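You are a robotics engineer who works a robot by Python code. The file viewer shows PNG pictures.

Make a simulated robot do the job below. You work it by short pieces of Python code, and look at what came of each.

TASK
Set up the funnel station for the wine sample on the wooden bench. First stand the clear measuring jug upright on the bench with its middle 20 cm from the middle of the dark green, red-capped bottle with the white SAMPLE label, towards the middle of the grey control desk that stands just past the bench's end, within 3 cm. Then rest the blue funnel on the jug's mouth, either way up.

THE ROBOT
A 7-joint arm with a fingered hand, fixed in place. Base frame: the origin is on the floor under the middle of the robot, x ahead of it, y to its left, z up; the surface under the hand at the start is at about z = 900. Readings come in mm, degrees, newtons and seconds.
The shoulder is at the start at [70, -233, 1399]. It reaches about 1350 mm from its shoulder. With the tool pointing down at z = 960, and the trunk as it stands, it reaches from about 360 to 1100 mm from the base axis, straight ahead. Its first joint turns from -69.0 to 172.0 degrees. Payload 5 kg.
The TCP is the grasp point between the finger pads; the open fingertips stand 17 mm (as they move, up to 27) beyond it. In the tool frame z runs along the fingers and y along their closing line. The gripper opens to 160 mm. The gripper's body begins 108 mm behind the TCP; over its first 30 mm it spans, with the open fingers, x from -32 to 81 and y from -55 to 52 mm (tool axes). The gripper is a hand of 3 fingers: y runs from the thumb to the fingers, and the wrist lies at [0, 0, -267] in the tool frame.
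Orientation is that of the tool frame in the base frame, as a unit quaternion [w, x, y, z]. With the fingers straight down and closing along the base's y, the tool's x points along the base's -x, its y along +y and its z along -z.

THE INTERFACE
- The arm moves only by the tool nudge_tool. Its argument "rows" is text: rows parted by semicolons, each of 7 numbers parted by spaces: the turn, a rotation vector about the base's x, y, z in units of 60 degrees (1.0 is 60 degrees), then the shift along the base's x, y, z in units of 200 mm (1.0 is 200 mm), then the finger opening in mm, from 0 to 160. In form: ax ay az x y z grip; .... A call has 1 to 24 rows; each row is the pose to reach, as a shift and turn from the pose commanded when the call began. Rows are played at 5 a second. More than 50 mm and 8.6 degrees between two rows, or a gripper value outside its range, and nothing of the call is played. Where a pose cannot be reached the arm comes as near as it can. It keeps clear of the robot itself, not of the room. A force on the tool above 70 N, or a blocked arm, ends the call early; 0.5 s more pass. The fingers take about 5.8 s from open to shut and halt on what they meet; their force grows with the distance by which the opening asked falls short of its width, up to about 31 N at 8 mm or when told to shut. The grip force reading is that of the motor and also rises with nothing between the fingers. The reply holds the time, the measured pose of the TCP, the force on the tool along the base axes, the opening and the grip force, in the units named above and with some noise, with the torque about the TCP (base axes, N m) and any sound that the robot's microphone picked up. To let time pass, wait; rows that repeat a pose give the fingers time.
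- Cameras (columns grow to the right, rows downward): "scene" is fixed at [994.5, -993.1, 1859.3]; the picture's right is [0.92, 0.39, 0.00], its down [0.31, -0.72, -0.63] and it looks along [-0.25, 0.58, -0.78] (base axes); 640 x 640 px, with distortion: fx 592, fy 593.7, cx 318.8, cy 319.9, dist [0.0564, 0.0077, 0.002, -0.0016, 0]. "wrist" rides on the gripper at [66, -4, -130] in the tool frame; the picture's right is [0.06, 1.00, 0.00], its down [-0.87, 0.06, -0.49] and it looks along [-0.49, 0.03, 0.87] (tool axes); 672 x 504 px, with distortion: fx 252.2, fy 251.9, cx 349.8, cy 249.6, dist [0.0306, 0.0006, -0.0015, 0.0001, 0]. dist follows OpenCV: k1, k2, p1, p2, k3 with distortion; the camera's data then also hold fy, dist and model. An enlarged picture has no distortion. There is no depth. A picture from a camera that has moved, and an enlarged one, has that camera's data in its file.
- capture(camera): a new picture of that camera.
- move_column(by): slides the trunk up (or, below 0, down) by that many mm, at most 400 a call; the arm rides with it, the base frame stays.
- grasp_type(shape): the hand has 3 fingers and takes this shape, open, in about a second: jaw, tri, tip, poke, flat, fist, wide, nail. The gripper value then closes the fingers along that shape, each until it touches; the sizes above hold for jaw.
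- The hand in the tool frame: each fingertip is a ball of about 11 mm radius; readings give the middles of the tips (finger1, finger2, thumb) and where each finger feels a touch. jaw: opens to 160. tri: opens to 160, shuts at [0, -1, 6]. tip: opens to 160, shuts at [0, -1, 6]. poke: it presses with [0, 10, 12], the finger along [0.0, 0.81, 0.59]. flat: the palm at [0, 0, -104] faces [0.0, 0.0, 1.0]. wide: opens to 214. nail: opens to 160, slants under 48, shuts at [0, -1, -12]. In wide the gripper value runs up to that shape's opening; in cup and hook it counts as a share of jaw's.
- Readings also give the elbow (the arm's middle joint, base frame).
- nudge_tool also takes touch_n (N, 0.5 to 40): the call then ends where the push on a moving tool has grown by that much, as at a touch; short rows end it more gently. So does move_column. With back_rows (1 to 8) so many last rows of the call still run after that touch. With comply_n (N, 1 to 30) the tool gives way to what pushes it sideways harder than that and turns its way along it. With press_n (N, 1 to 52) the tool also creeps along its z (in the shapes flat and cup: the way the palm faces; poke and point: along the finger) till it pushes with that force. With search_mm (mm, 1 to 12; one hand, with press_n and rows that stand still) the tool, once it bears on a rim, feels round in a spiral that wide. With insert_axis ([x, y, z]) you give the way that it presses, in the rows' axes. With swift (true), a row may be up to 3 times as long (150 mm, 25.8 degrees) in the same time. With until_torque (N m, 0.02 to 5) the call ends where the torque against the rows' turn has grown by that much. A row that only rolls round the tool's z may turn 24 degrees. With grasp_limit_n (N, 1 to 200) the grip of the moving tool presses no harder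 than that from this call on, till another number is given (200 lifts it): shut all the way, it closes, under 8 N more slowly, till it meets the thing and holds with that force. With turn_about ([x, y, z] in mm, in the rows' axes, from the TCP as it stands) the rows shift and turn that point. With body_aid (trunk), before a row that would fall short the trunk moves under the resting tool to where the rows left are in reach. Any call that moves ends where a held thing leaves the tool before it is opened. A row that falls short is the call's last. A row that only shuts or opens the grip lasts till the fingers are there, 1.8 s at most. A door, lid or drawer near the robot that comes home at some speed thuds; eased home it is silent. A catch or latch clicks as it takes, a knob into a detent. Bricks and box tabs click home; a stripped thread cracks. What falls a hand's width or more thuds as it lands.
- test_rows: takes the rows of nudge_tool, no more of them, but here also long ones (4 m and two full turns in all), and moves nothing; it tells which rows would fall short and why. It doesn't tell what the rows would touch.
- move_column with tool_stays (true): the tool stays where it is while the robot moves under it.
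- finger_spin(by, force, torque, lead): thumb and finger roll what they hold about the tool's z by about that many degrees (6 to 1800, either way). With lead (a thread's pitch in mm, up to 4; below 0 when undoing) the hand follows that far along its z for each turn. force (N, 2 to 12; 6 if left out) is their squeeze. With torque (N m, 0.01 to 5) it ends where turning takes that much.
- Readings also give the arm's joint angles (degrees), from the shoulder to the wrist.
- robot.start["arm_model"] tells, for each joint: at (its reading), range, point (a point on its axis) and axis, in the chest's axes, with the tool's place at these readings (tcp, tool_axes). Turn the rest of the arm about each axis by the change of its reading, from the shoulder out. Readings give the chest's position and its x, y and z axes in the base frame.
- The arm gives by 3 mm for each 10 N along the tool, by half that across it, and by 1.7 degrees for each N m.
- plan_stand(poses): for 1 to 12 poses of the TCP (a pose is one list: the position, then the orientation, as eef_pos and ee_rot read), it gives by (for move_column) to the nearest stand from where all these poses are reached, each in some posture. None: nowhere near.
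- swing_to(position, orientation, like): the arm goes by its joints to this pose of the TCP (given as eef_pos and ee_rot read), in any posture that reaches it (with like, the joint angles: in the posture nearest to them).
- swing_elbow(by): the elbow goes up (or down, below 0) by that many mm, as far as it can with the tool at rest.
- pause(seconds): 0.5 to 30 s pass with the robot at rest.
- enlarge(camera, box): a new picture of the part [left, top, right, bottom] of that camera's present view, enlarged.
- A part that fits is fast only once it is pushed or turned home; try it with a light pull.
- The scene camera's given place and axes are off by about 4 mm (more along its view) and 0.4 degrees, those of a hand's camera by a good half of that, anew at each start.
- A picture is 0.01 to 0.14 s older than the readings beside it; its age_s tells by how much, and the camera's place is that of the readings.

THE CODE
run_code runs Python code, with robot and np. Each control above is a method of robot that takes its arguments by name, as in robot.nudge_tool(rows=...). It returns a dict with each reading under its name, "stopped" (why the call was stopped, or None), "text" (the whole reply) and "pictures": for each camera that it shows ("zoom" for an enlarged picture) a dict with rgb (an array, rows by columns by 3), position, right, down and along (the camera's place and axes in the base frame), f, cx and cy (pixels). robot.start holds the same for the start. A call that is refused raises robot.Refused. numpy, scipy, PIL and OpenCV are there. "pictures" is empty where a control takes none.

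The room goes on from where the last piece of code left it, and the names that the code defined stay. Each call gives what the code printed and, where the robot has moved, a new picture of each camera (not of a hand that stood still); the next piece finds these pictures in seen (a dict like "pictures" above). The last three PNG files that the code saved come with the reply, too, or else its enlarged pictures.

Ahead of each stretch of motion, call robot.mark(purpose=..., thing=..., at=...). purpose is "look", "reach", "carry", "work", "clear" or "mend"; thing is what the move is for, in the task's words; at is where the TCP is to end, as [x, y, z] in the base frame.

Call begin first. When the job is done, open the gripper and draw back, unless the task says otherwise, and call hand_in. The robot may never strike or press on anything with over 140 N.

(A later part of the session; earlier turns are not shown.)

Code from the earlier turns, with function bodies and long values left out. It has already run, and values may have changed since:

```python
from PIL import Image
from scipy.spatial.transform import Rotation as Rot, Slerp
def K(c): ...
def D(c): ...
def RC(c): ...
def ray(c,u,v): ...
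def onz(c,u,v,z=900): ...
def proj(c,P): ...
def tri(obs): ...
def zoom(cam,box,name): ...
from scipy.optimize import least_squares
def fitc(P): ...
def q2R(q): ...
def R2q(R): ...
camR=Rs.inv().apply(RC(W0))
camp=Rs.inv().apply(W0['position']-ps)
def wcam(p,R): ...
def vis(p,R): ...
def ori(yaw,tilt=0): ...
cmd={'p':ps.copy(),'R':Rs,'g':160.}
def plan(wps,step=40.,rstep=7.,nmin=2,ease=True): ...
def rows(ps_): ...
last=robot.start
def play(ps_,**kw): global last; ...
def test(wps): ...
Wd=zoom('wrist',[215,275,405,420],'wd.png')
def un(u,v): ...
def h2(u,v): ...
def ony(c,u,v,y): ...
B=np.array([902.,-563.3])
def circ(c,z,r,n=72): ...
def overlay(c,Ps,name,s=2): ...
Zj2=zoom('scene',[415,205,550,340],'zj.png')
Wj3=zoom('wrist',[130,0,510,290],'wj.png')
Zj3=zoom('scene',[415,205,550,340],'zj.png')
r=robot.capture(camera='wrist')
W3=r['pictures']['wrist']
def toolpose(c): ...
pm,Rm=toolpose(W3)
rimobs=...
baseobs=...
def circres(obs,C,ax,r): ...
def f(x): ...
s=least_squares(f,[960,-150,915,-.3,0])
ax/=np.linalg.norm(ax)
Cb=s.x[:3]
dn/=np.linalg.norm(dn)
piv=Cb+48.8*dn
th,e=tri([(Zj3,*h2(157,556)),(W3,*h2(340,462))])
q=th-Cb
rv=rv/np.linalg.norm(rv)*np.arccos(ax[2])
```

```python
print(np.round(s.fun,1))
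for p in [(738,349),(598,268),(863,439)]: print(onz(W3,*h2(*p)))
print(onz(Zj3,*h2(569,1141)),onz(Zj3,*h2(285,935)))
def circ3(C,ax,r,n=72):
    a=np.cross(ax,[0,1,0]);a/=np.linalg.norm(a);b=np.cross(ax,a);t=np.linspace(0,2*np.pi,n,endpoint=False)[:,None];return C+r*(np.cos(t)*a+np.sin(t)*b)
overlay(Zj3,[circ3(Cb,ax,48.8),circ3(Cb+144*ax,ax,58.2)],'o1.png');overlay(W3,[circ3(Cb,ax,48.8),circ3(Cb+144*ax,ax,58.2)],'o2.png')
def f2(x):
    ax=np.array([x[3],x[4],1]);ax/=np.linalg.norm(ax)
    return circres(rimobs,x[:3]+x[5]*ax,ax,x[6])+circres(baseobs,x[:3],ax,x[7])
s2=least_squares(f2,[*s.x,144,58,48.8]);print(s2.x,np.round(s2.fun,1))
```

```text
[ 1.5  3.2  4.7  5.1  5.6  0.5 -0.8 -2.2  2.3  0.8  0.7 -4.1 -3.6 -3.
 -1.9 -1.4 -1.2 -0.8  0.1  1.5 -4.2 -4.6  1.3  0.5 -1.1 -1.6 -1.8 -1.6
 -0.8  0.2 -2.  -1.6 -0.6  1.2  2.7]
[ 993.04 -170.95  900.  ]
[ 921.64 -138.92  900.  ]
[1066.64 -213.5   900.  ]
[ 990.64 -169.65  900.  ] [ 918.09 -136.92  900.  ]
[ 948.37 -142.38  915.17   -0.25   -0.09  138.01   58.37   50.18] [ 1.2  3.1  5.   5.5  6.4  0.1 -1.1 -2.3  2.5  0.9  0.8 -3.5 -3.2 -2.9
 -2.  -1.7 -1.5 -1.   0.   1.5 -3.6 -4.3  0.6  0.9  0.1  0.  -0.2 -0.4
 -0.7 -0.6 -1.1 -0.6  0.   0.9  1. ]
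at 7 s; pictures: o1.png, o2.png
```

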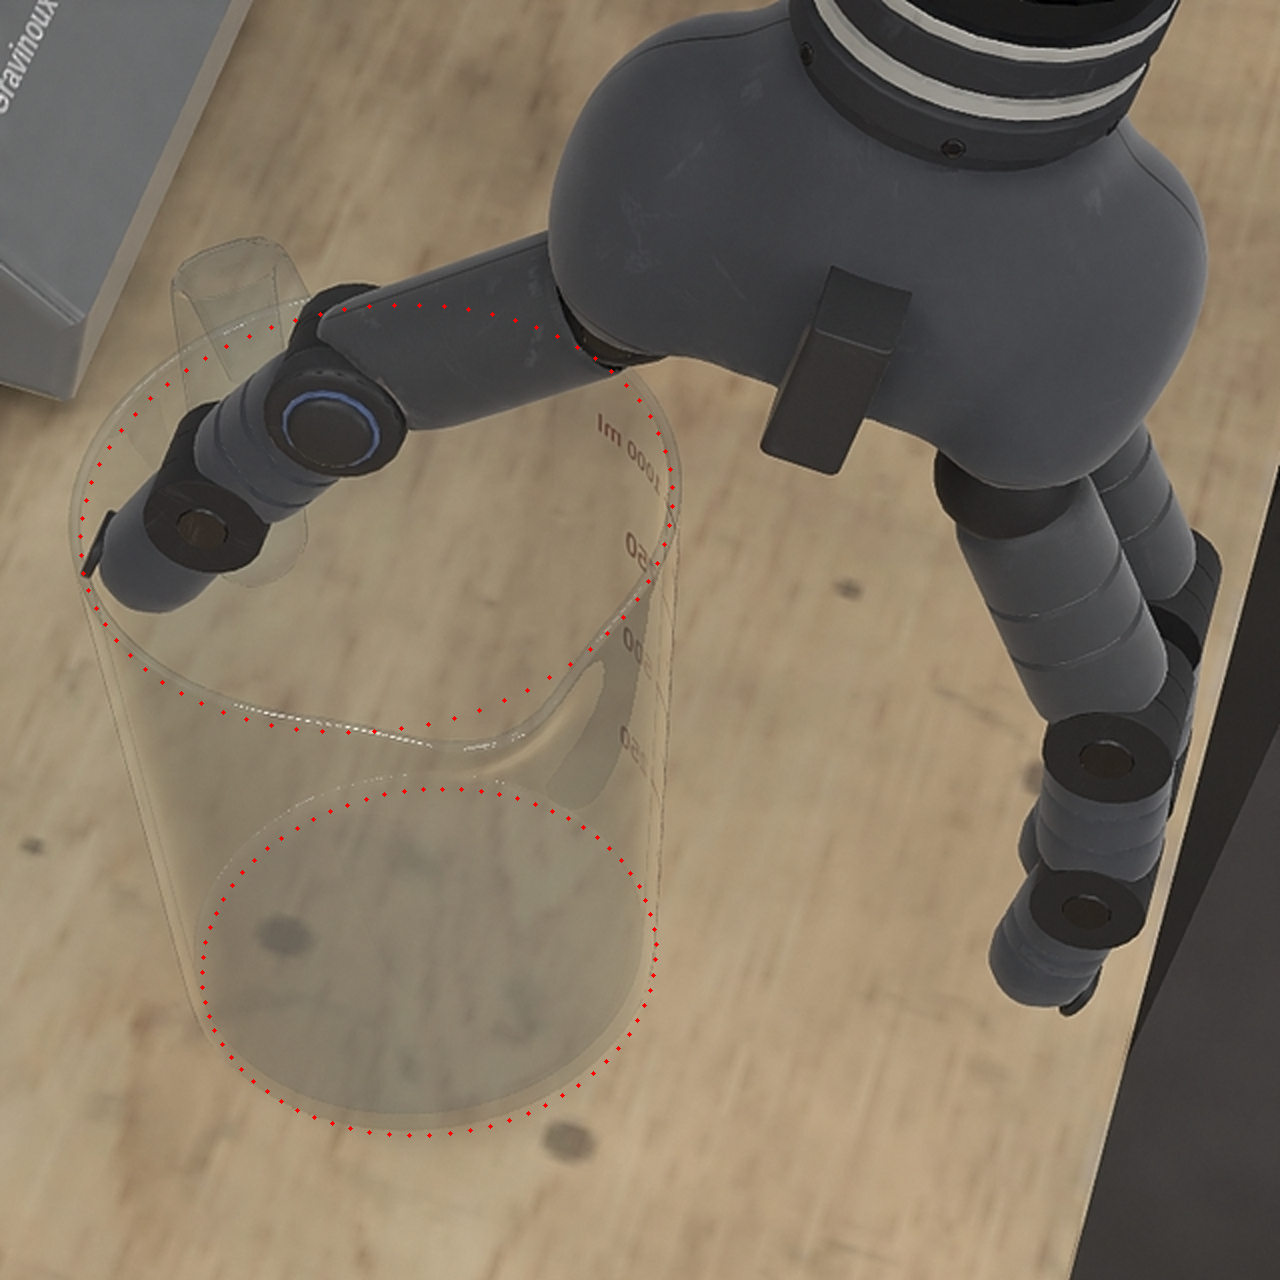

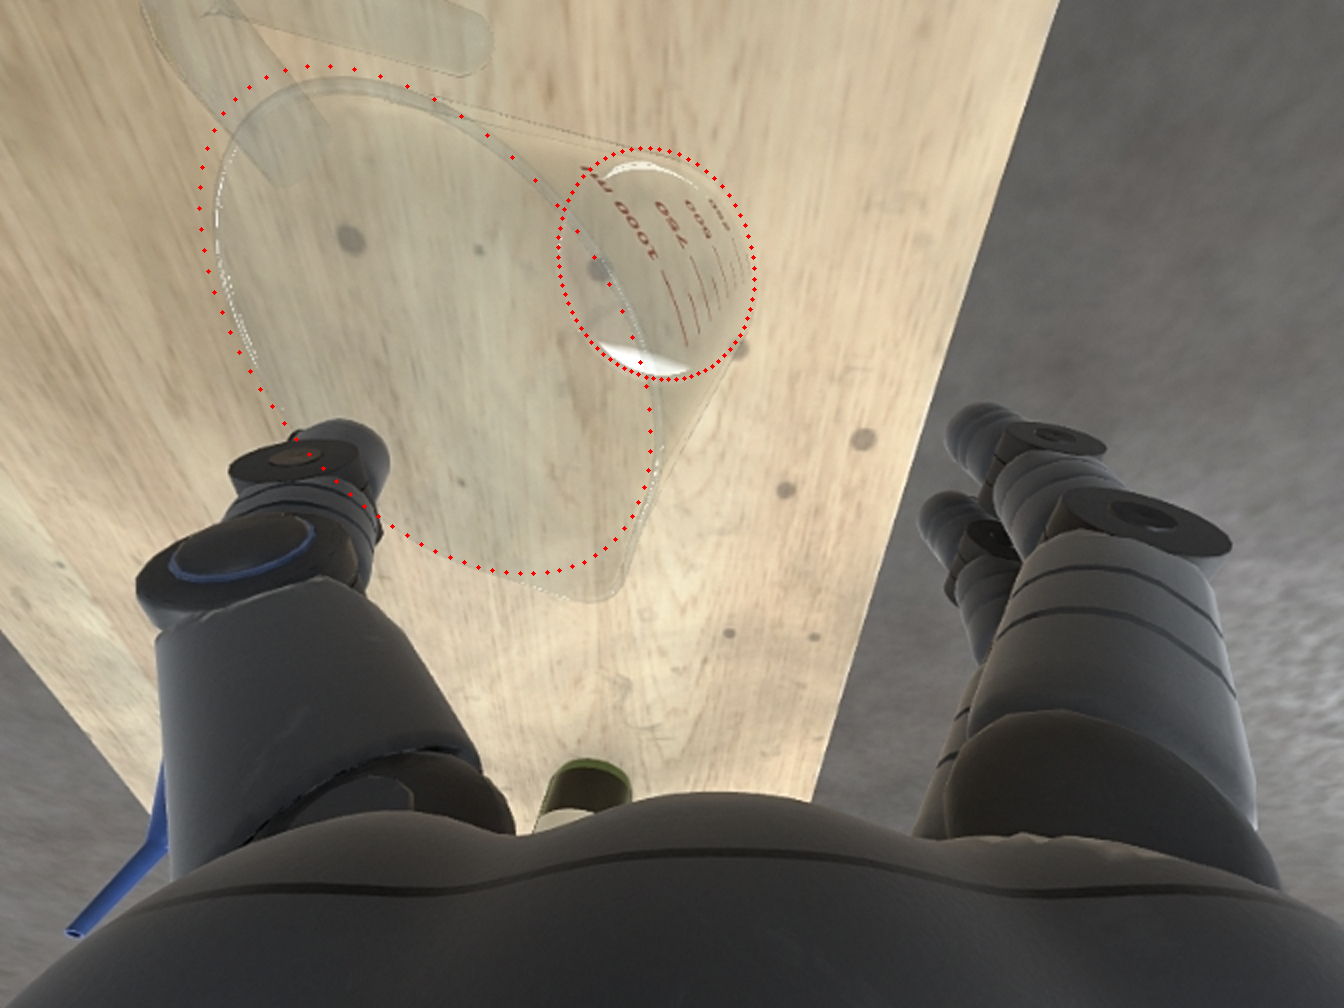

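```python
Rv=ori(-90)
robot.mark(purpose='mend',thing='clear measuring jug',at=[998,-163,1085])
p0=cmd['p'].copy();p1=np.array([1000,-165,1056.])
path=[(p0+(p1-p0)*k/12,Rv,146) for k in range(1,13)]+[(np.array(p),Rv,146) for p in ([1000.5,-164,1060.],[1000.5,-164,1066.],[1000,-164,1076.],[998,-163,1085.])]
play(path)
```

```text
time_s: 10.8
eef_pos: [998.2, -161.3, 1086.5]
ee_rot: [0.0, 0.706, 0.708, 0.0]
contact_force: [-0.6, -0.3, 1.7]
torque: [-0.01, 0.02, -0.03]
opening: 144.9
finger_force: 0.0
shape: jaw
fingertips: [[15.1, 83.3, 5.7], [-14.6, 83.2, 6.3], [0.0, -84.9, 5.2]]
joint angles: [108.2, 13.7, -127.5, 60.5, -69.1, 31.0, 136.6]
elbow: [600.9, -339.9, 1548.0]
joints allow a turn about the tool's z of: [40.0, -320.0]
trunk travel left (down, up): [-789.0, 151.0]
chest position: [7.8, -3.7, 1398.0]
chest axes: [[1.0, 0.0, -0.0056], [0.0, 1.0, 0.0028], [0.0056, -0.0028, 1.0]]
at 11 s; pictures: scene, wrist
```

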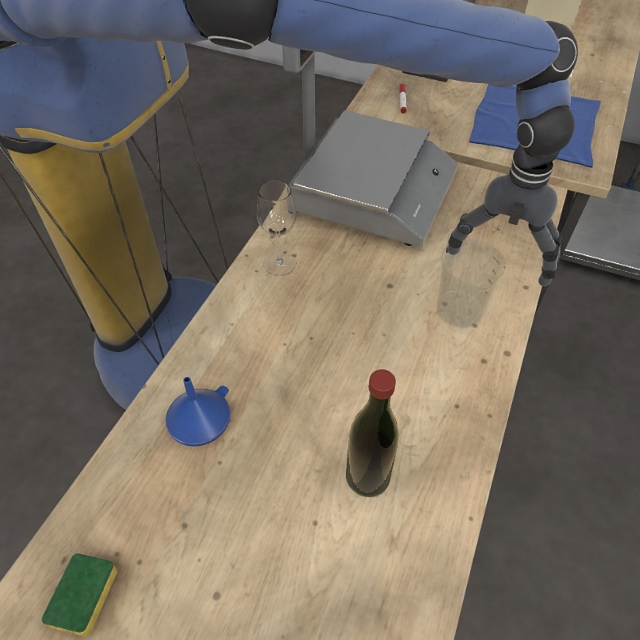

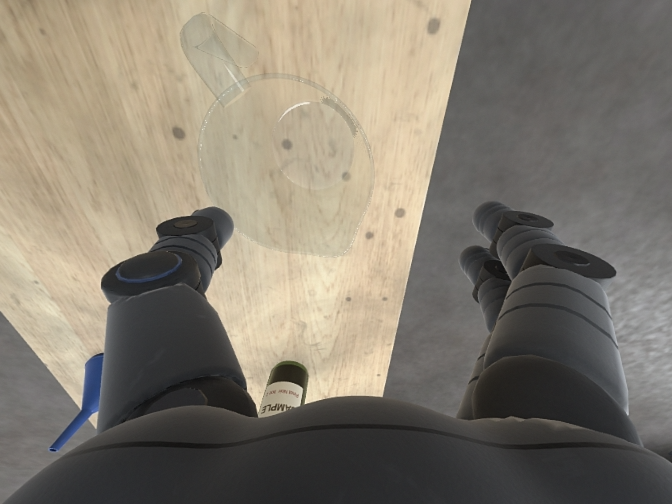

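```python
Zj4=zoom('scene',[415,225,525,335],'zj.png')
Image.fromarray(Zj4['rgb']).resize((1280,1280),Image.LANCZOS).save('zj.png')
Wj4=zoom('wrist',[150,50,430,270],'wj.png')
Image.fromarray(Wj4['rgb']).resize((1344,1012),Image.LANCZOS).save('wj.png')
```

```text
zj.png (640, 640, 3) {'position': array([ 994.5, -993.1, 1859.3]), 'right': array([0.92, 0.39, 0.  ]), 'down': array([ 0.31, -0.72, -0.63]), 'along': array([-0.25,  0.58, -0.78]), 'f': 3460.8, 'cx': -560.6, 'cy': 552.2, 'age_s': 0.034}
wj.png (506, 672, 3) {'position': array([ 992.9,  -95. , 1215.3]), 'right': array([ 1.  ,  0.07, -0.  ]), 'down': array([ 0.06, -0.87,  0.49]), 'along': array([ 0.03, -0.49, -0.87]), 'f': 591.6, 'cx': 472.2, 'cy': 457.7, 'age_s': 0.037}
at 11 s; pictures: zj.png, wj.png
```

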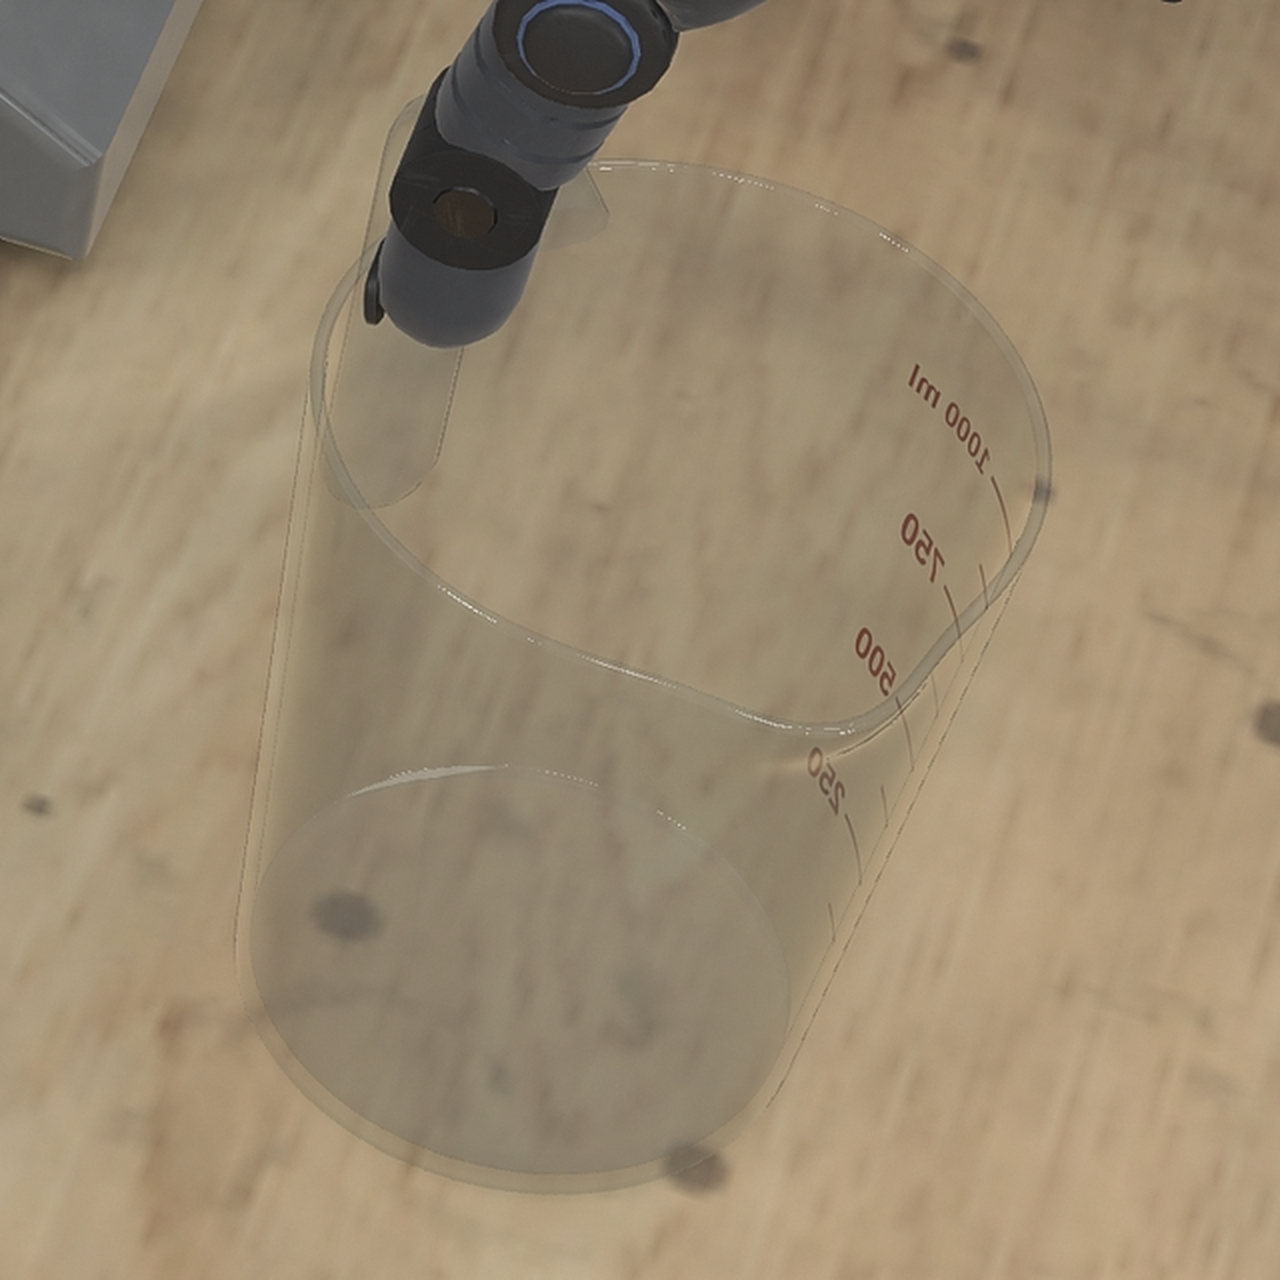

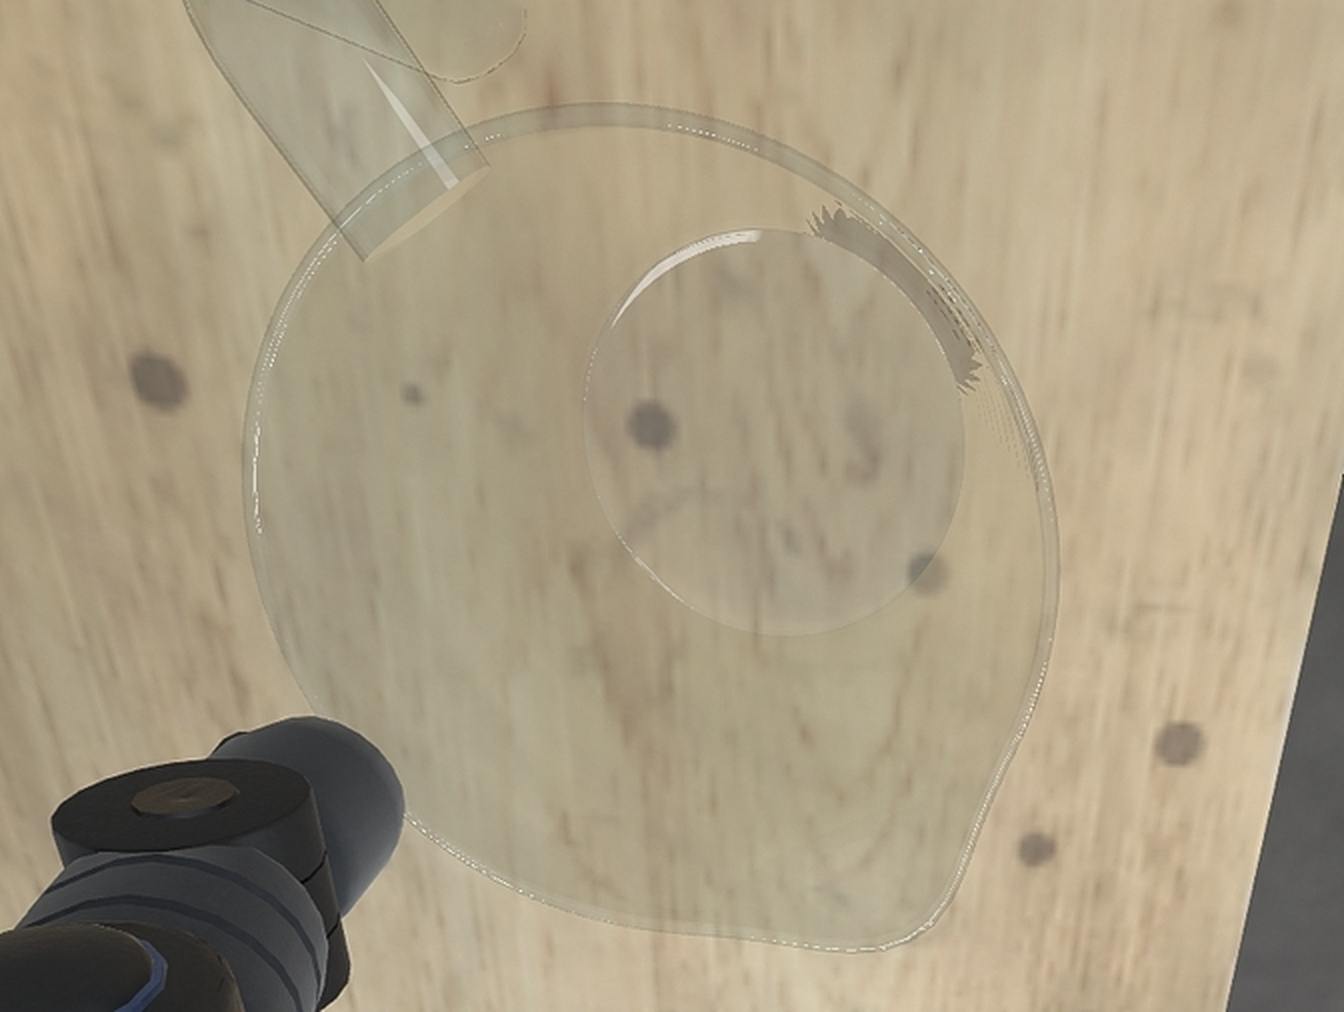

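```python
so=[(309,385),(320,320),(350,270),(640,160),(740,172),(830,199),(920,252),(990,318),(1035,392),(1052,470),(325,460),(370,535),(440,597)]
sb=[(235,965),(255,1030),(310,1105),(390,1160),(470,1186),(560,1194),(640,1184),(740,1135)]
wo=[(242,470),(255,360),(290,275),(335,218),(410,157),(500,117),(610,101),(720,117),(830,167),(930,252),(1000,360),(1045,470),(1060,570),(255,590),(290,677),(440,855)]
wi=[(262,470),(275,362),(307,287),(350,233),(420,176),(507,139),(610,125),(715,139),(820,186),(915,266),(984,368),(1028,473),(1043,570),(270,585),(303,670),(446,845)]
print('base',fitc([onz(Zj4,*h2(*p)) for p in sb]))
for z in (1040,1042,1044,1046,1048):
    print(z,fitc([onz(Zj4,*h2(*p),z) for p in so]),fitc([onz(Wj4,*h2(*p),z) for p in wo]),fitc([onz(Wj4,*h2(*p),z) for p in wi])[0])
print(onz(Wj4,*h2(926,573)),onz(Wj4,*h2(652,425)),onz(Wj4,*h2(1179,744)))
print('lip',tri([(Zj4,*h2(850,732)),(Wj4,*h2(905,940))]))
pm=np.array(last['eef_pos']);Rm=q2R(last['ee_rot'])
print('thumb',pm+Rm.apply(last['fingertips'][2]),proj(Zj4,pm+Rm.apply(last['fingertips'][2]))*2,proj(Wj4,pm+Rm.apply(last['fingertips'][2]))*2)
```

```text
base (array([ 949.83, -139.62,   50.  ]), np.float64(0.46462291922029664))
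1040 (array([ 950.03, -134.83,   60.69]), np.float64(0.778775978944168)) (array([ 953.47, -141.6 ,   59.23]), np.float64(0.6993698657780314)) [ 953.44 -141.56   56.82]
1042 (array([ 950.14, -136.93,   60.54]), np.float64(0.7768749028244955)) (array([ 953.92, -141.07,   58.55]), np.float64(0.691390745535827)) [ 953.89 -141.02   56.17]
1044 (array([ 950.25, -139.02,   60.4 ]), np.float64(0.7749738262865122)) (array([ 954.37, -140.53,   57.88]), np.float64(0.6834116254267499)) [ 954.34 -140.49   55.52]
1046 (array([ 950.36, -141.12,   60.25]), np.float64(0.7730727502562473)) (array([ 954.82, -140.  ,   57.2 ]), np.float64(0.6754325052906651)) [ 954.8  -139.96   54.87]
1048 (array([ 950.47, -143.21,   60.1 ]), np.float64(0.7711716734438596)) (array([ 955.27, -139.47,   56.52]), np.float64(0.6674533849870841)) [ 955.25 -139.43   54.22]
[ 992.78 -169.63  900.  ] [ 922.9  -137.95  900.  ] [1066.94 -212.57  900.  ]
lip (array([ 992.61, -196.84, 1043.59]), [np.float64(0.23699815417859868), np.float64(0.23699815417850567)])
thumb [ 913.3  -161.54 1081.3 ] [[463.07 276.19]] [[269.03 813.5 ]]
at 11 s; pictures: none, as the robot has not moved
```

```python
J=np.array([951.3,-140.2])
def setg(path,g): return [(p,R,g) for p,R,_ in path]
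robot.mark(purpose='reach',thing='clear measuring jug',at=[951,-141,1022])
play(setg(plan([([951,-141.5,1072],Rv,160)],step=20),160))
W5=robot.capture(camera='wrist')['pictures']['wrist']
overlay(W5,[circ(J,1040,59.5),circ(J,897,49.5)],'o.png')
Wj5=zoom('wrist',[200,100,500,330],'wj.png')
Image.fromarray(Wj5['rgb']).resize((1344,1012),Image.LANCZOS).save('wj.png')
L5=dict(last)
```

```text
time_s: 12.2
eef_pos: [951.3, -138.8, 1073.8]
ee_rot: [0.0, 0.706, 0.708, 0.0]
contact_force: [-0.3, -0.7, -0.9]
torque: [-0.02, 0.01, 0.01]
opening: 159.3
finger_force: 0.2
shape: jaw
fingertips: [[15.2, 89.9, 5.8], [-14.5, 90.2, 5.6], [-0.3, -91.7, 4.6]]
joint angles: [108.8, 17.0, -124.4, 71.2, -68.2, 25.7, 143.5]
elbow: [595.6, -367.3, 1554.9]
joints allow a turn about the tool's z of: [30.0, -330.0]
trunk travel left (down, up): [-789.0, 151.0]
chest position: [8.6, -4.3, 1399.1]
chest axes: [[1.0, 0.0, -0.0057], [0.0, 1.0, 0.0028], [0.0057, -0.0028, 1.0]]
wj.png (506, 672, 3) {'position': array([ 947. ,  -73.1, 1203.6]), 'right': array([1.  , 0.07, 0.  ]), 'down': array([ 0.06, -0.87,  0.49]), 'along': array([ 0.03, -0.49, -0.87]), 'f': 558.9, 'cx': 335.6, 'cy': 327.4, 'age_s': 0.049}
at 12 s; pictures: scene, wrist, o.png, wj.png
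```

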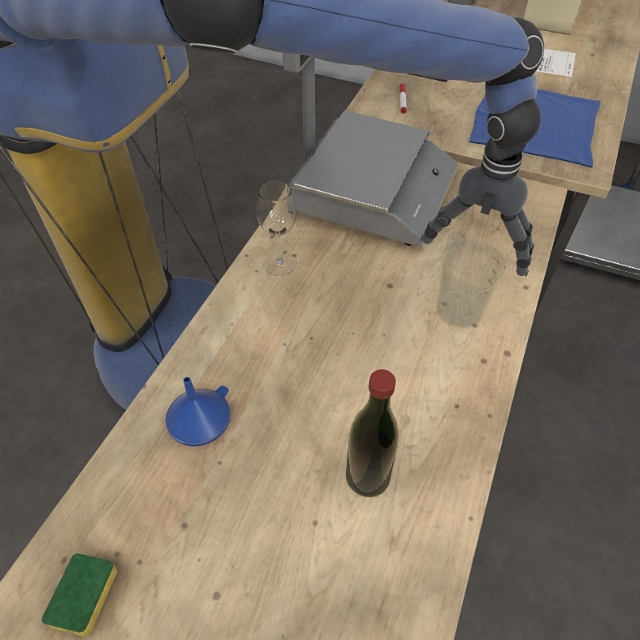

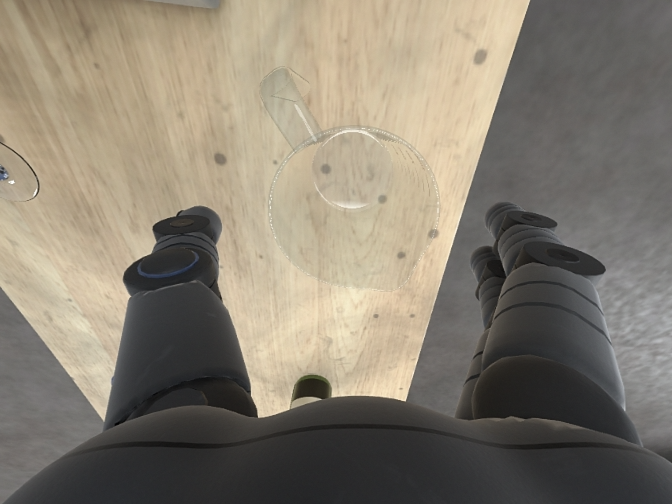

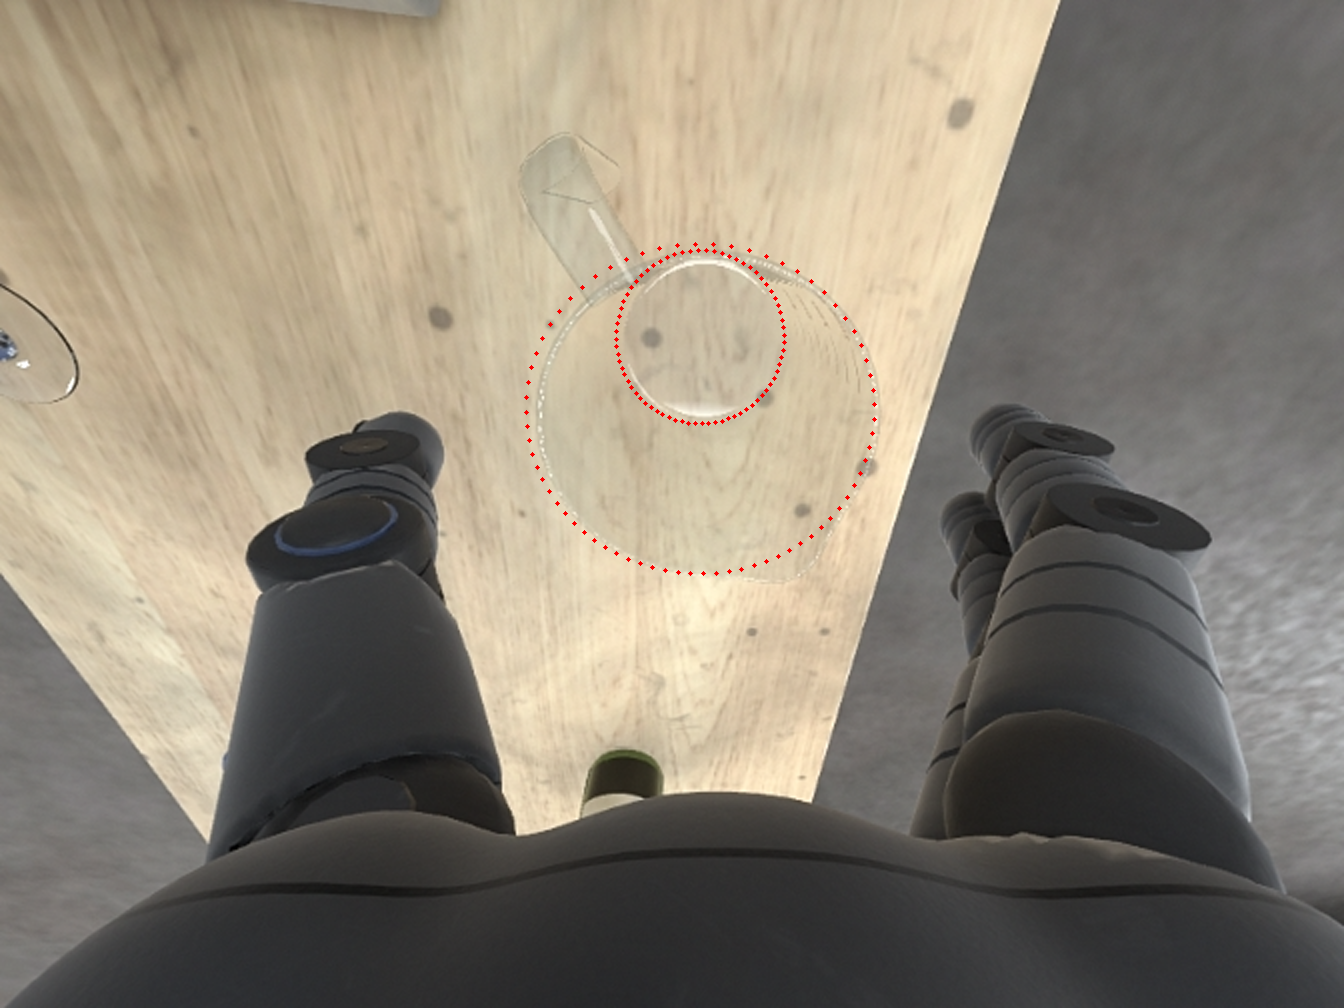

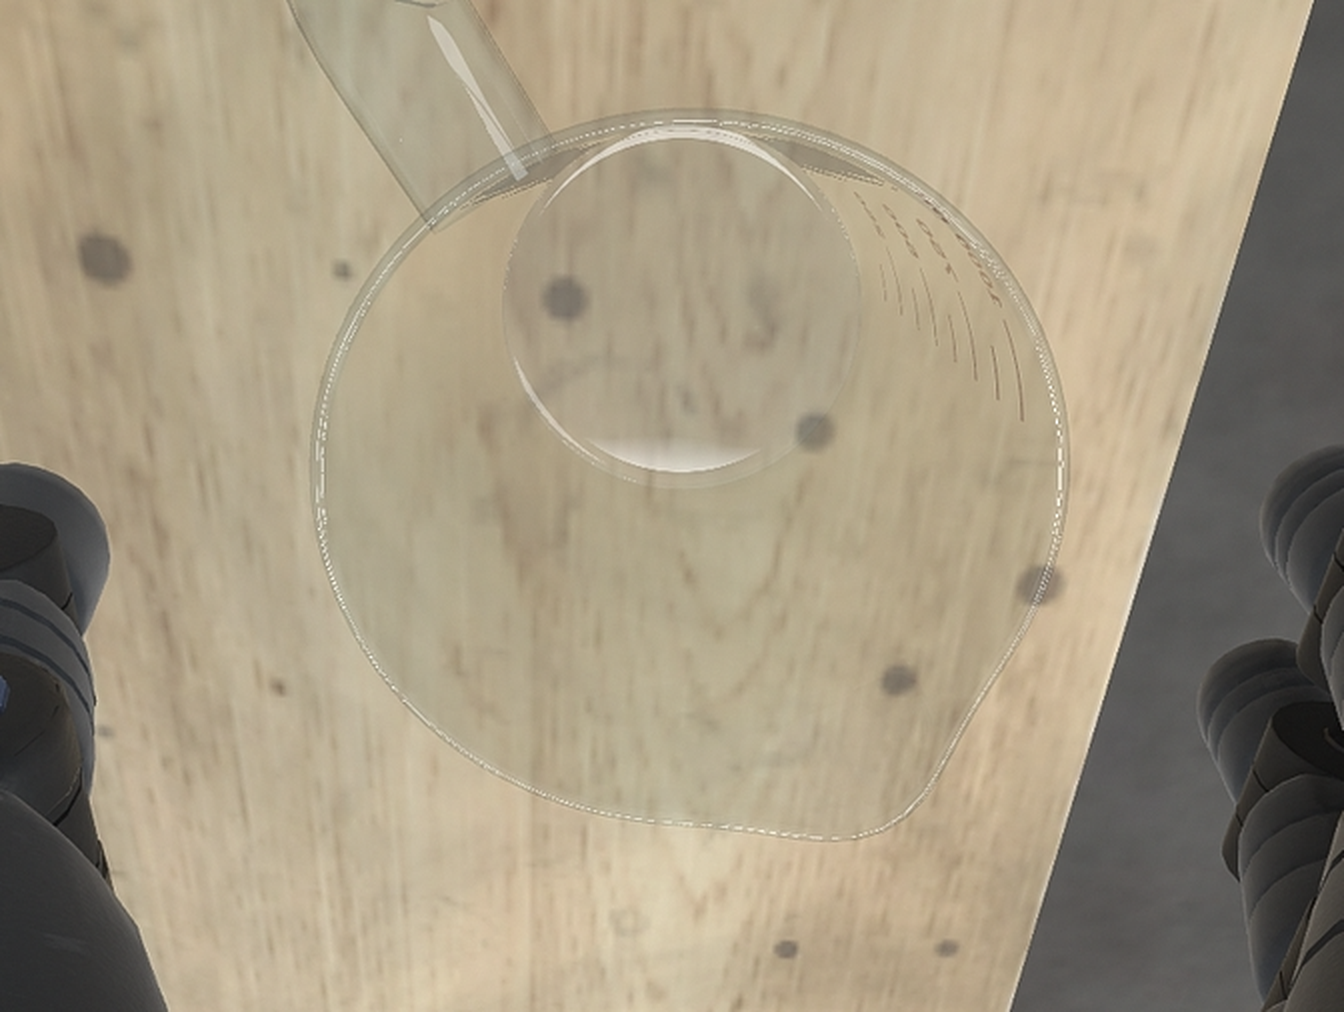

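```python
r=play(setg(plan([([952,-142.5,1019],Rv,160)],step=15),160),touch_n=5)
if not r['stopped']:
    r=play([(cmd['p'],Rv,100)]*2,grasp_limit_n=14)
```

```text
time_s: 14.7
eef_pos: [951.7, -140.9, 1021.2]
ee_rot: [-0.001, 0.706, 0.708, -0.001]
contact_force: [0.5, -0.8, 0.5]
torque: [0.0, -0.06, 0.01]
opening: 159.3
finger_force: 0.0
shape: jaw
fingertips: [[15.2, 89.9, 5.8], [-14.5, 90.2, 5.6], [-0.3, -91.7, 4.6]]
joint angles: [105.6, 16.9, -125.2, 70.6, -65.6, 23.6, 144.1]
elbow: [601.5, -366.0, 1523.1]
joints allow a turn about the tool's z of: [30.0, -330.0]
trunk travel left (down, up): [-789.0, 151.0]
chest position: [7.7, -3.4, 1397.8]
chest axes: [[1.0, 0.0, -0.0058], [0.0, 1.0, 0.0027], [0.0058, -0.0027, 1.0]]
time_s: 16.7
eef_pos: [951.7, -141.1, 1021.0]
ee_rot: [0.0, 0.706, 0.708, 0.0]
contact_force: [0.2, 0.2, -0.4]
mean force: [0.06, 0.04, 0.03]
torque: [0.0, 0.0, -0.01]
opening: 106.4
finger_force: 13.9
shape: jaw
fingertips: [[14.7, 64.3, 5.5], [-14.5, 63.4, 5.5], [0.0, -66.9, 5.0]]
touch: [[12.3, 56.0, 5.7], [-12.7, 54.6, 6.3], [-0.5, -59.0, -23.0]]
joint angles: [105.6, 17.0, -125.2, 70.7, -65.5, 23.5, 144.1]
elbow: [603.4, -366.9, 1524.9]
joints allow a turn about the tool's z of: [30.0, -330.0]
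trunk travel left (down, up): [-789.0, 151.0]
chest position: [7.9, -3.6, 1397.8]
chest axes: [[1.0, 0.0, -0.0059], [0.0, 1.0, 0.0029], [0.0059, -0.0029, 1.0]]
at 17 s; pictures: scene, wrist
```

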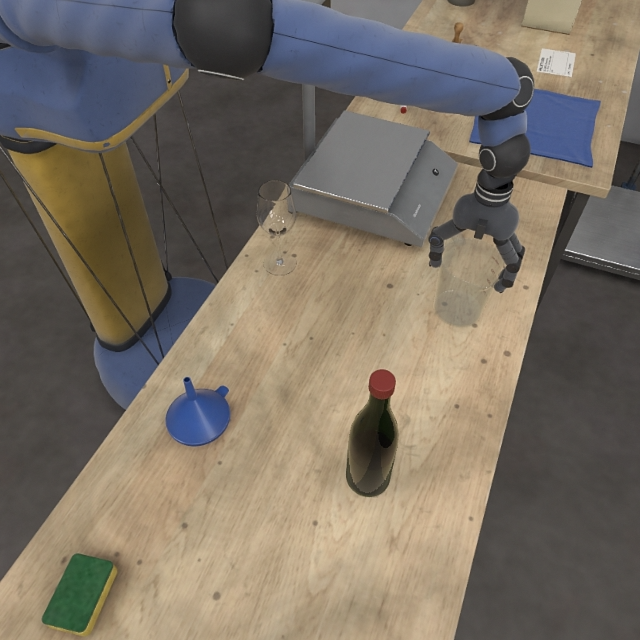

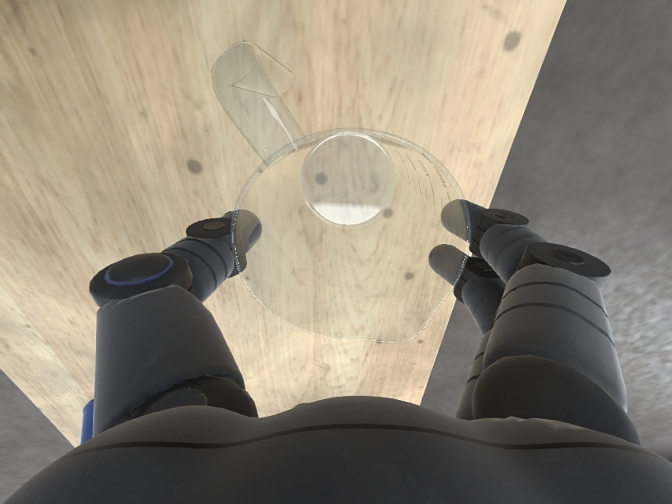

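```python
T=np.array([862.,-761.])
wps=[([945,-150,1075],Rv,100),([800,-340,1105],Rv,100),([708,-560,1105],Rv,100),([752,-715,1095],Rv,100),([850,-762,1068],Rv,100),([862,-763,1036],Rv,100)]
path=plan(wps,step=38)
print(len(path),min(np.linalg.norm(p[:2]-B) for p,_,_ in path),min(np.linalg.norm(p[:2]-[577,-579]) for p,_,_ in path))
if len(path)>24: path=plan(wps,step=41)
t=robot.test_rows(rows=rows(path[:24]))['text'];print(len(path),t)
if t.startswith('every row'):
    robot.mark(purpose='carry',thing='clear measuring jug',at=[862,-762,1021])
    play(path)
```

```text
25 193.82946399674464 131.54953138059983
23 every row is in reach
fingertips at the last pose, as now bent (base frame): [[925.0, -746.0, 1031.0], [924.0, -776.0, 1031.0], [794.0, -762.0, 1032.0]]
time_s: 22.4
eef_pos: [860.3, -763.7, 1036.1]
ee_rot: [0.0, 0.706, 0.708, 0.0]
contact_force: [-0.8, 0.3, -1.7]
torque: [-0.03, -0.02, 0.02]
opening: 106.3
finger_force: 14.0
shape: jaw
fingertips: [[14.7, 64.3, 5.5], [-14.5, 63.4, 5.5], [0.0, -66.9, 5.0]]
touch: [[12.4, 56.0, 5.8], [-13.2, 55.1, 6.2], [0.0, -59.1, -22.1]]
joint angles: [107.9, 50.0, -132.8, 53.3, -72.7, 25.8, 92.9]
elbow: [442.8, -645.7, 1492.3]
joints allow a turn about the tool's z of: [80.0, -270.0]
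trunk travel left (down, up): [-789.0, 151.0]
chest position: [7.4, -9.2, 1397.9]
chest axes: [[1.0, 0.0001, -0.0049], [-0.0001, 1.0, 0.0062], [0.0049, -0.0062, 1.0]]
at 22 s; pictures: scene, wrist
```

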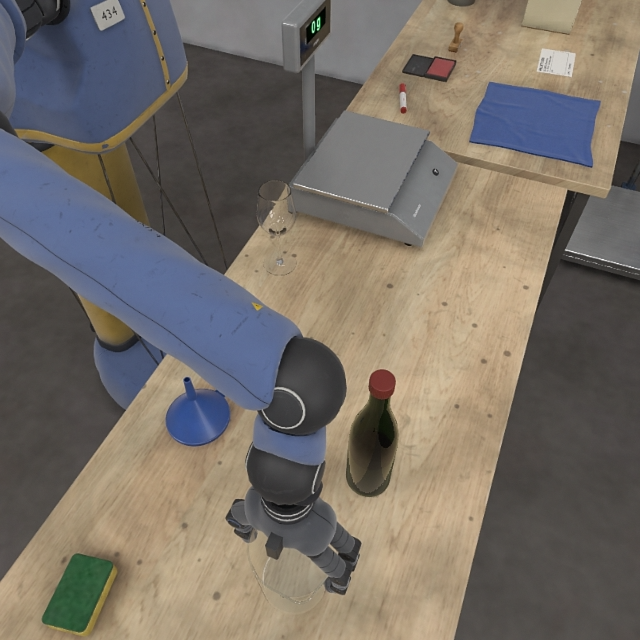

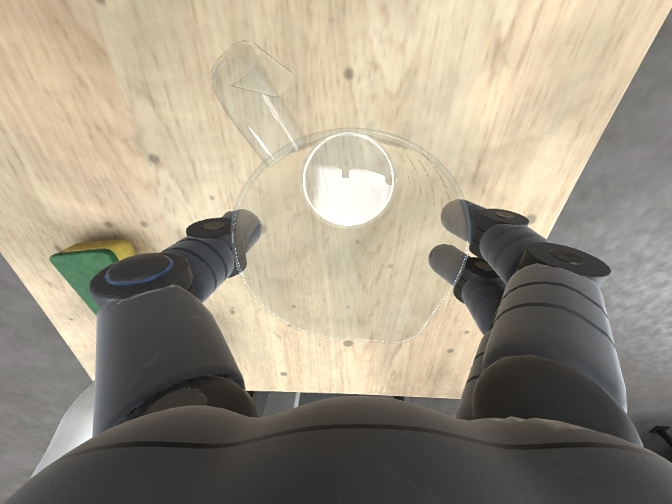

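```python
Wp=zoom('wrist',[235,360,345,440],'wp.png')
Image.fromarray(Wp['rgb']).resize((1344,1012),Image.LANCZOS).rotate(180).save('wp.png')
Zj6=zoom('scene',[225,490,375,640],'zj.png')
```

```text
wp.png (506, 672, 3) {'position': array([ 855.7, -697. , 1166.9]), 'right': array([ 1.  ,  0.07, -0.  ]), 'down': array([ 0.06, -0.87,  0.49]), 'along': array([ 0.03, -0.49, -0.87]), 'f': 1557.1, 'cx': 701.3, 'cy': -665.7, 'age_s': 0.036}
zj.png (640, 640, 3) {'position': array([ 994.5, -993.1, 1859.3]), 'right': array([0.92, 0.39, 0.  ]), 'down': array([ 0.31, -0.72, -0.63]), 'along': array([-0.25,  0.58, -0.78]), 'f': 2544.4, 'cx': 399.5, 'cy': -714.1, 'age_s': 0.066}
at 22 s; pictures: wp.png, zj.png
```

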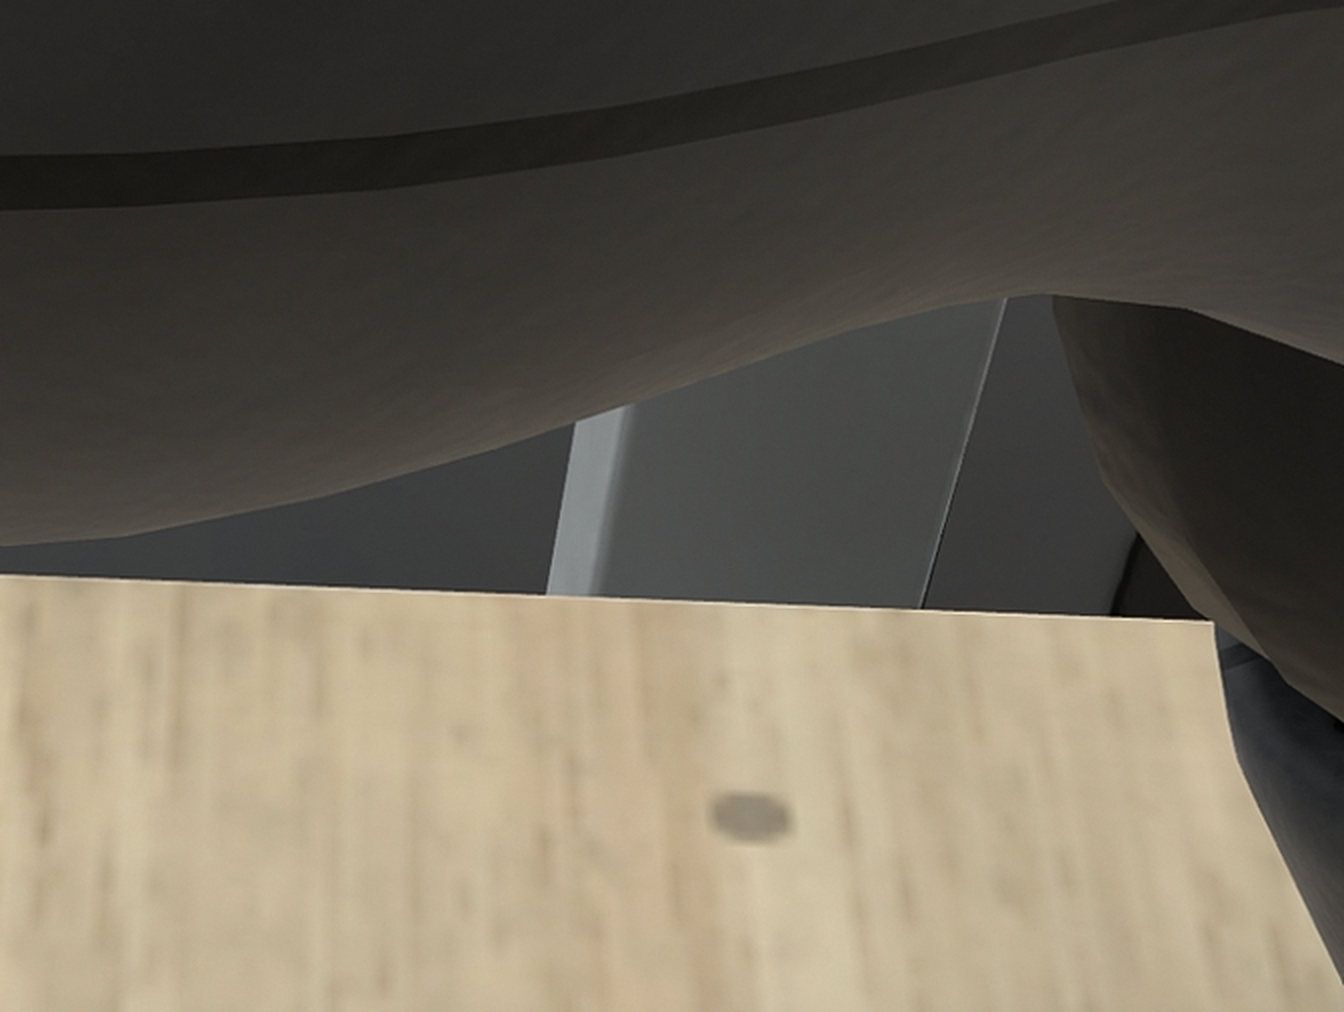

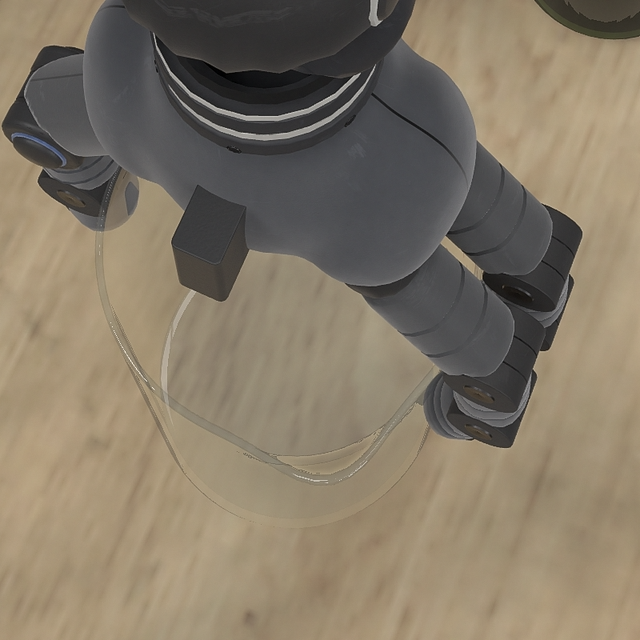

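```python
def x2(c1,p1,c2,p2):
    d1=ray(c1,*p1)[:2];d2=ray(c2,*p2)[:2];t=np.linalg.solve(np.c_[d1,-d2],(c2['position']-c1['position'])[:2]);return c1['position'][:2]+t[0]*d1
e=[x2(Wd,un(829,790),Wp,un(950,500)),x2(Wd,un(722,790),Wp,un(608,500)),x2(Wd,un(707,790),Wp,un(562,500))];print(e)
for y in (-1400,-1500,-1600):
    print(y,ony(Wd,*un(768,790),y),ony(Wp,*un(756,500),y))
    m=ony(Wp,*un(756,500),y)[:2];print('  target',B+200*(m-B)/np.linalg.norm(m-B))
```

```text
[array([  639.84, -1559.64]), array([  662.47, -2034.38]), array([  758.94, -1440.49])]
-1400 [  718.22 -1400.     866.58] [  721.82 -1400.     768.15]
  target [ 859.9  -758.82]
-1500 [  701.35 -1500.     834.94] [  702.78 -1500.     711.42]
  target [ 860.39 -758.92]
-1600 [  684.48 -1600.     803.3 ] [  683.74 -1600.     654.7 ]
  target [ 860.8  -759.01]
at 22 s; pictures: none, as the robot has not moved
```

```python
path=[(np.array([863,-760.5,z]),Rv,100) for z in (1031,1027,1024,1022,1020.5,1019,1017.5,1016,1014.5)]
r=play(path,touch_n=2.5);print(r['stopped'])
```

```text
time_s: 24.8
eef_pos: [862.0, -759.9, 1019.5]
ee_rot: [0.0, 0.706, 0.708, 0.0]
contact_force: [-0.2, -0.1, -0.7]
torque: [-0.01, -0.06, -0.01]
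opening: 105.9
finger_force: 13.9
shape: jaw
fingertips: [[15.1, 63.1, 5.7], [-15.2, 61.9, 7.0], [-0.1, -68.4, 5.5]]
touch: [[13.5, 56.2, 6.2], [-12.6, 55.5, 5.6], [0.4, -59.6, -22.6]]
joint angles: [106.4, 49.9, -132.0, 53.2, -71.8, 25.3, 93.4]
elbow: [446.6, -643.1, 1479.6]
joints allow a turn about the tool's z of: [80.0, -270.0]
trunk travel left (down, up): [-789.0, 151.0]
chest position: [7.6, -9.2, 1397.9]
chest axes: [[1.0, 0.0001, -0.005], [-0.0001, 1.0, 0.0061], [0.005, -0.0061, 1.0]]
stopped in row 9: the force on the tool changed by as much as was asked; the commanded pose now lies on the row's line, as far along as the tool got
stopped in row 9: the force on the tool changed by as much as was asked; the commanded pose now lies on the row's line, as far along as the tool got
at 25 s; pictures: scene, wrist
```

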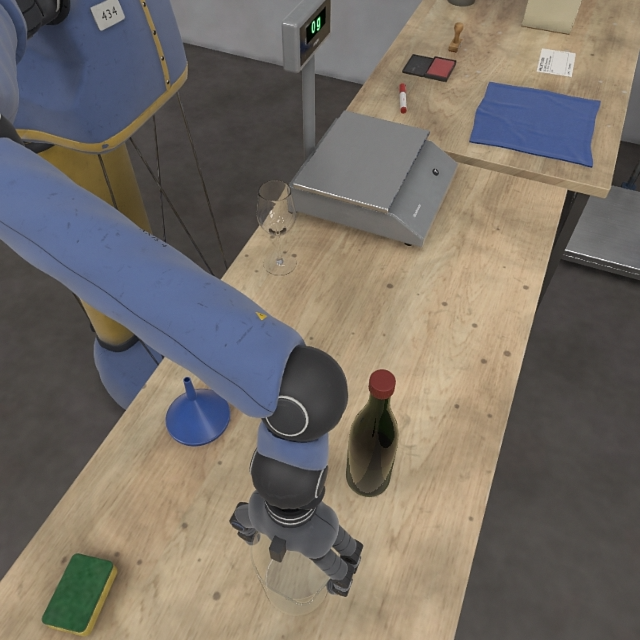

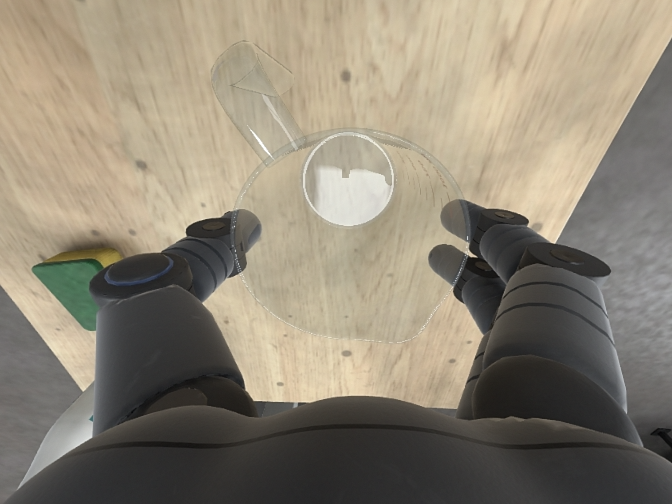

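```python
cmd.update(p=np.array([863,-760.5,1019.]),R=Rv)
robot.mark(purpose='clear',thing='clear measuring jug',at=[862,-760,1092])
r=play([(cmd['p'],Rv,140)])
if r['opening']>132:
    play(setg(plan([([862,-760,1092],Rv,140)],step=20),140))
    L7=dict(last)
    Wj7=zoom('wrist',[210,90,490,310],'wj.png')
    Image.fromarray(Wj7['rgb']).resize((1344,1012),Image.LANCZOS).save('wj.png')
```

```text
time_s: 26.6
eef_pos: [861.6, -759.8, 1019.5]
ee_rot: [-0.001, 0.706, 0.708, -0.001]
contact_force: [1.1, -1.4, -0.1]
mean force: [-0.17, 0.08, -0.41]
torque: [-0.04, 0.01, 0.01]
opening: 140.0
finger_force: 0.0
shape: jaw
fingertips: [[14.7, 79.7, 6.0], [-13.9, 81.0, 6.2], [0.2, -81.9, 4.7]]
joint angles: [106.3, 49.9, -132.0, 53.1, -71.9, 25.4, 93.3]
elbow: [446.6, -643.1, 1479.6]
joints allow a turn about the tool's z of: [80.0, -270.0]
trunk travel left (down, up): [-789.0, 151.0]
chest position: [7.2, -9.0, 1397.9]
chest axes: [[1.0, 0.0, -0.0048], [0.0, 1.0, 0.006], [0.0048, -0.006, 1.0]]
time_s: 28.2
eef_pos: [860.2, -757.4, 1093.7]
ee_rot: [0.0, 0.706, 0.708, 0.0]
contact_force: [0.5, 0.5, 0.0]
torque: [-0.01, -0.01, 0.0]
opening: 140.0
finger_force: 0.1
shape: jaw
fingertips: [[14.7, 79.7, 6.0], [-13.9, 81.0, 6.2], [0.2, -81.9, 4.7]]
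joint angles: [111.4, 49.7, -131.5, 52.9, -77.9, 25.4, 90.8]
elbow: [437.5, -642.4, 1514.9]
joints allow a turn about the tool's z of: [80.0, -260.0]
trunk travel left (down, up): [-789.0, 151.0]
chest position: [7.2, -8.9, 1397.9]
chest axes: [[1.0, 0.0, -0.0048], [0.0, 1.0, 0.0059], [0.0048, -0.0059, 1.0]]
wj.png (506, 672, 3) {'position': array([ 856.4, -692. , 1223.3]), 'right': array([ 1.  ,  0.07, -0.  ]), 'down': array([ 0.06, -0.87,  0.49]), 'along': array([ 0.03, -0.49, -0.87]), 'f': 585.1, 'cx': 335.5, 'cy': 365.3, 'age_s': 0.044}
at 28 s; pictures: scene, wrist, wj.png
```

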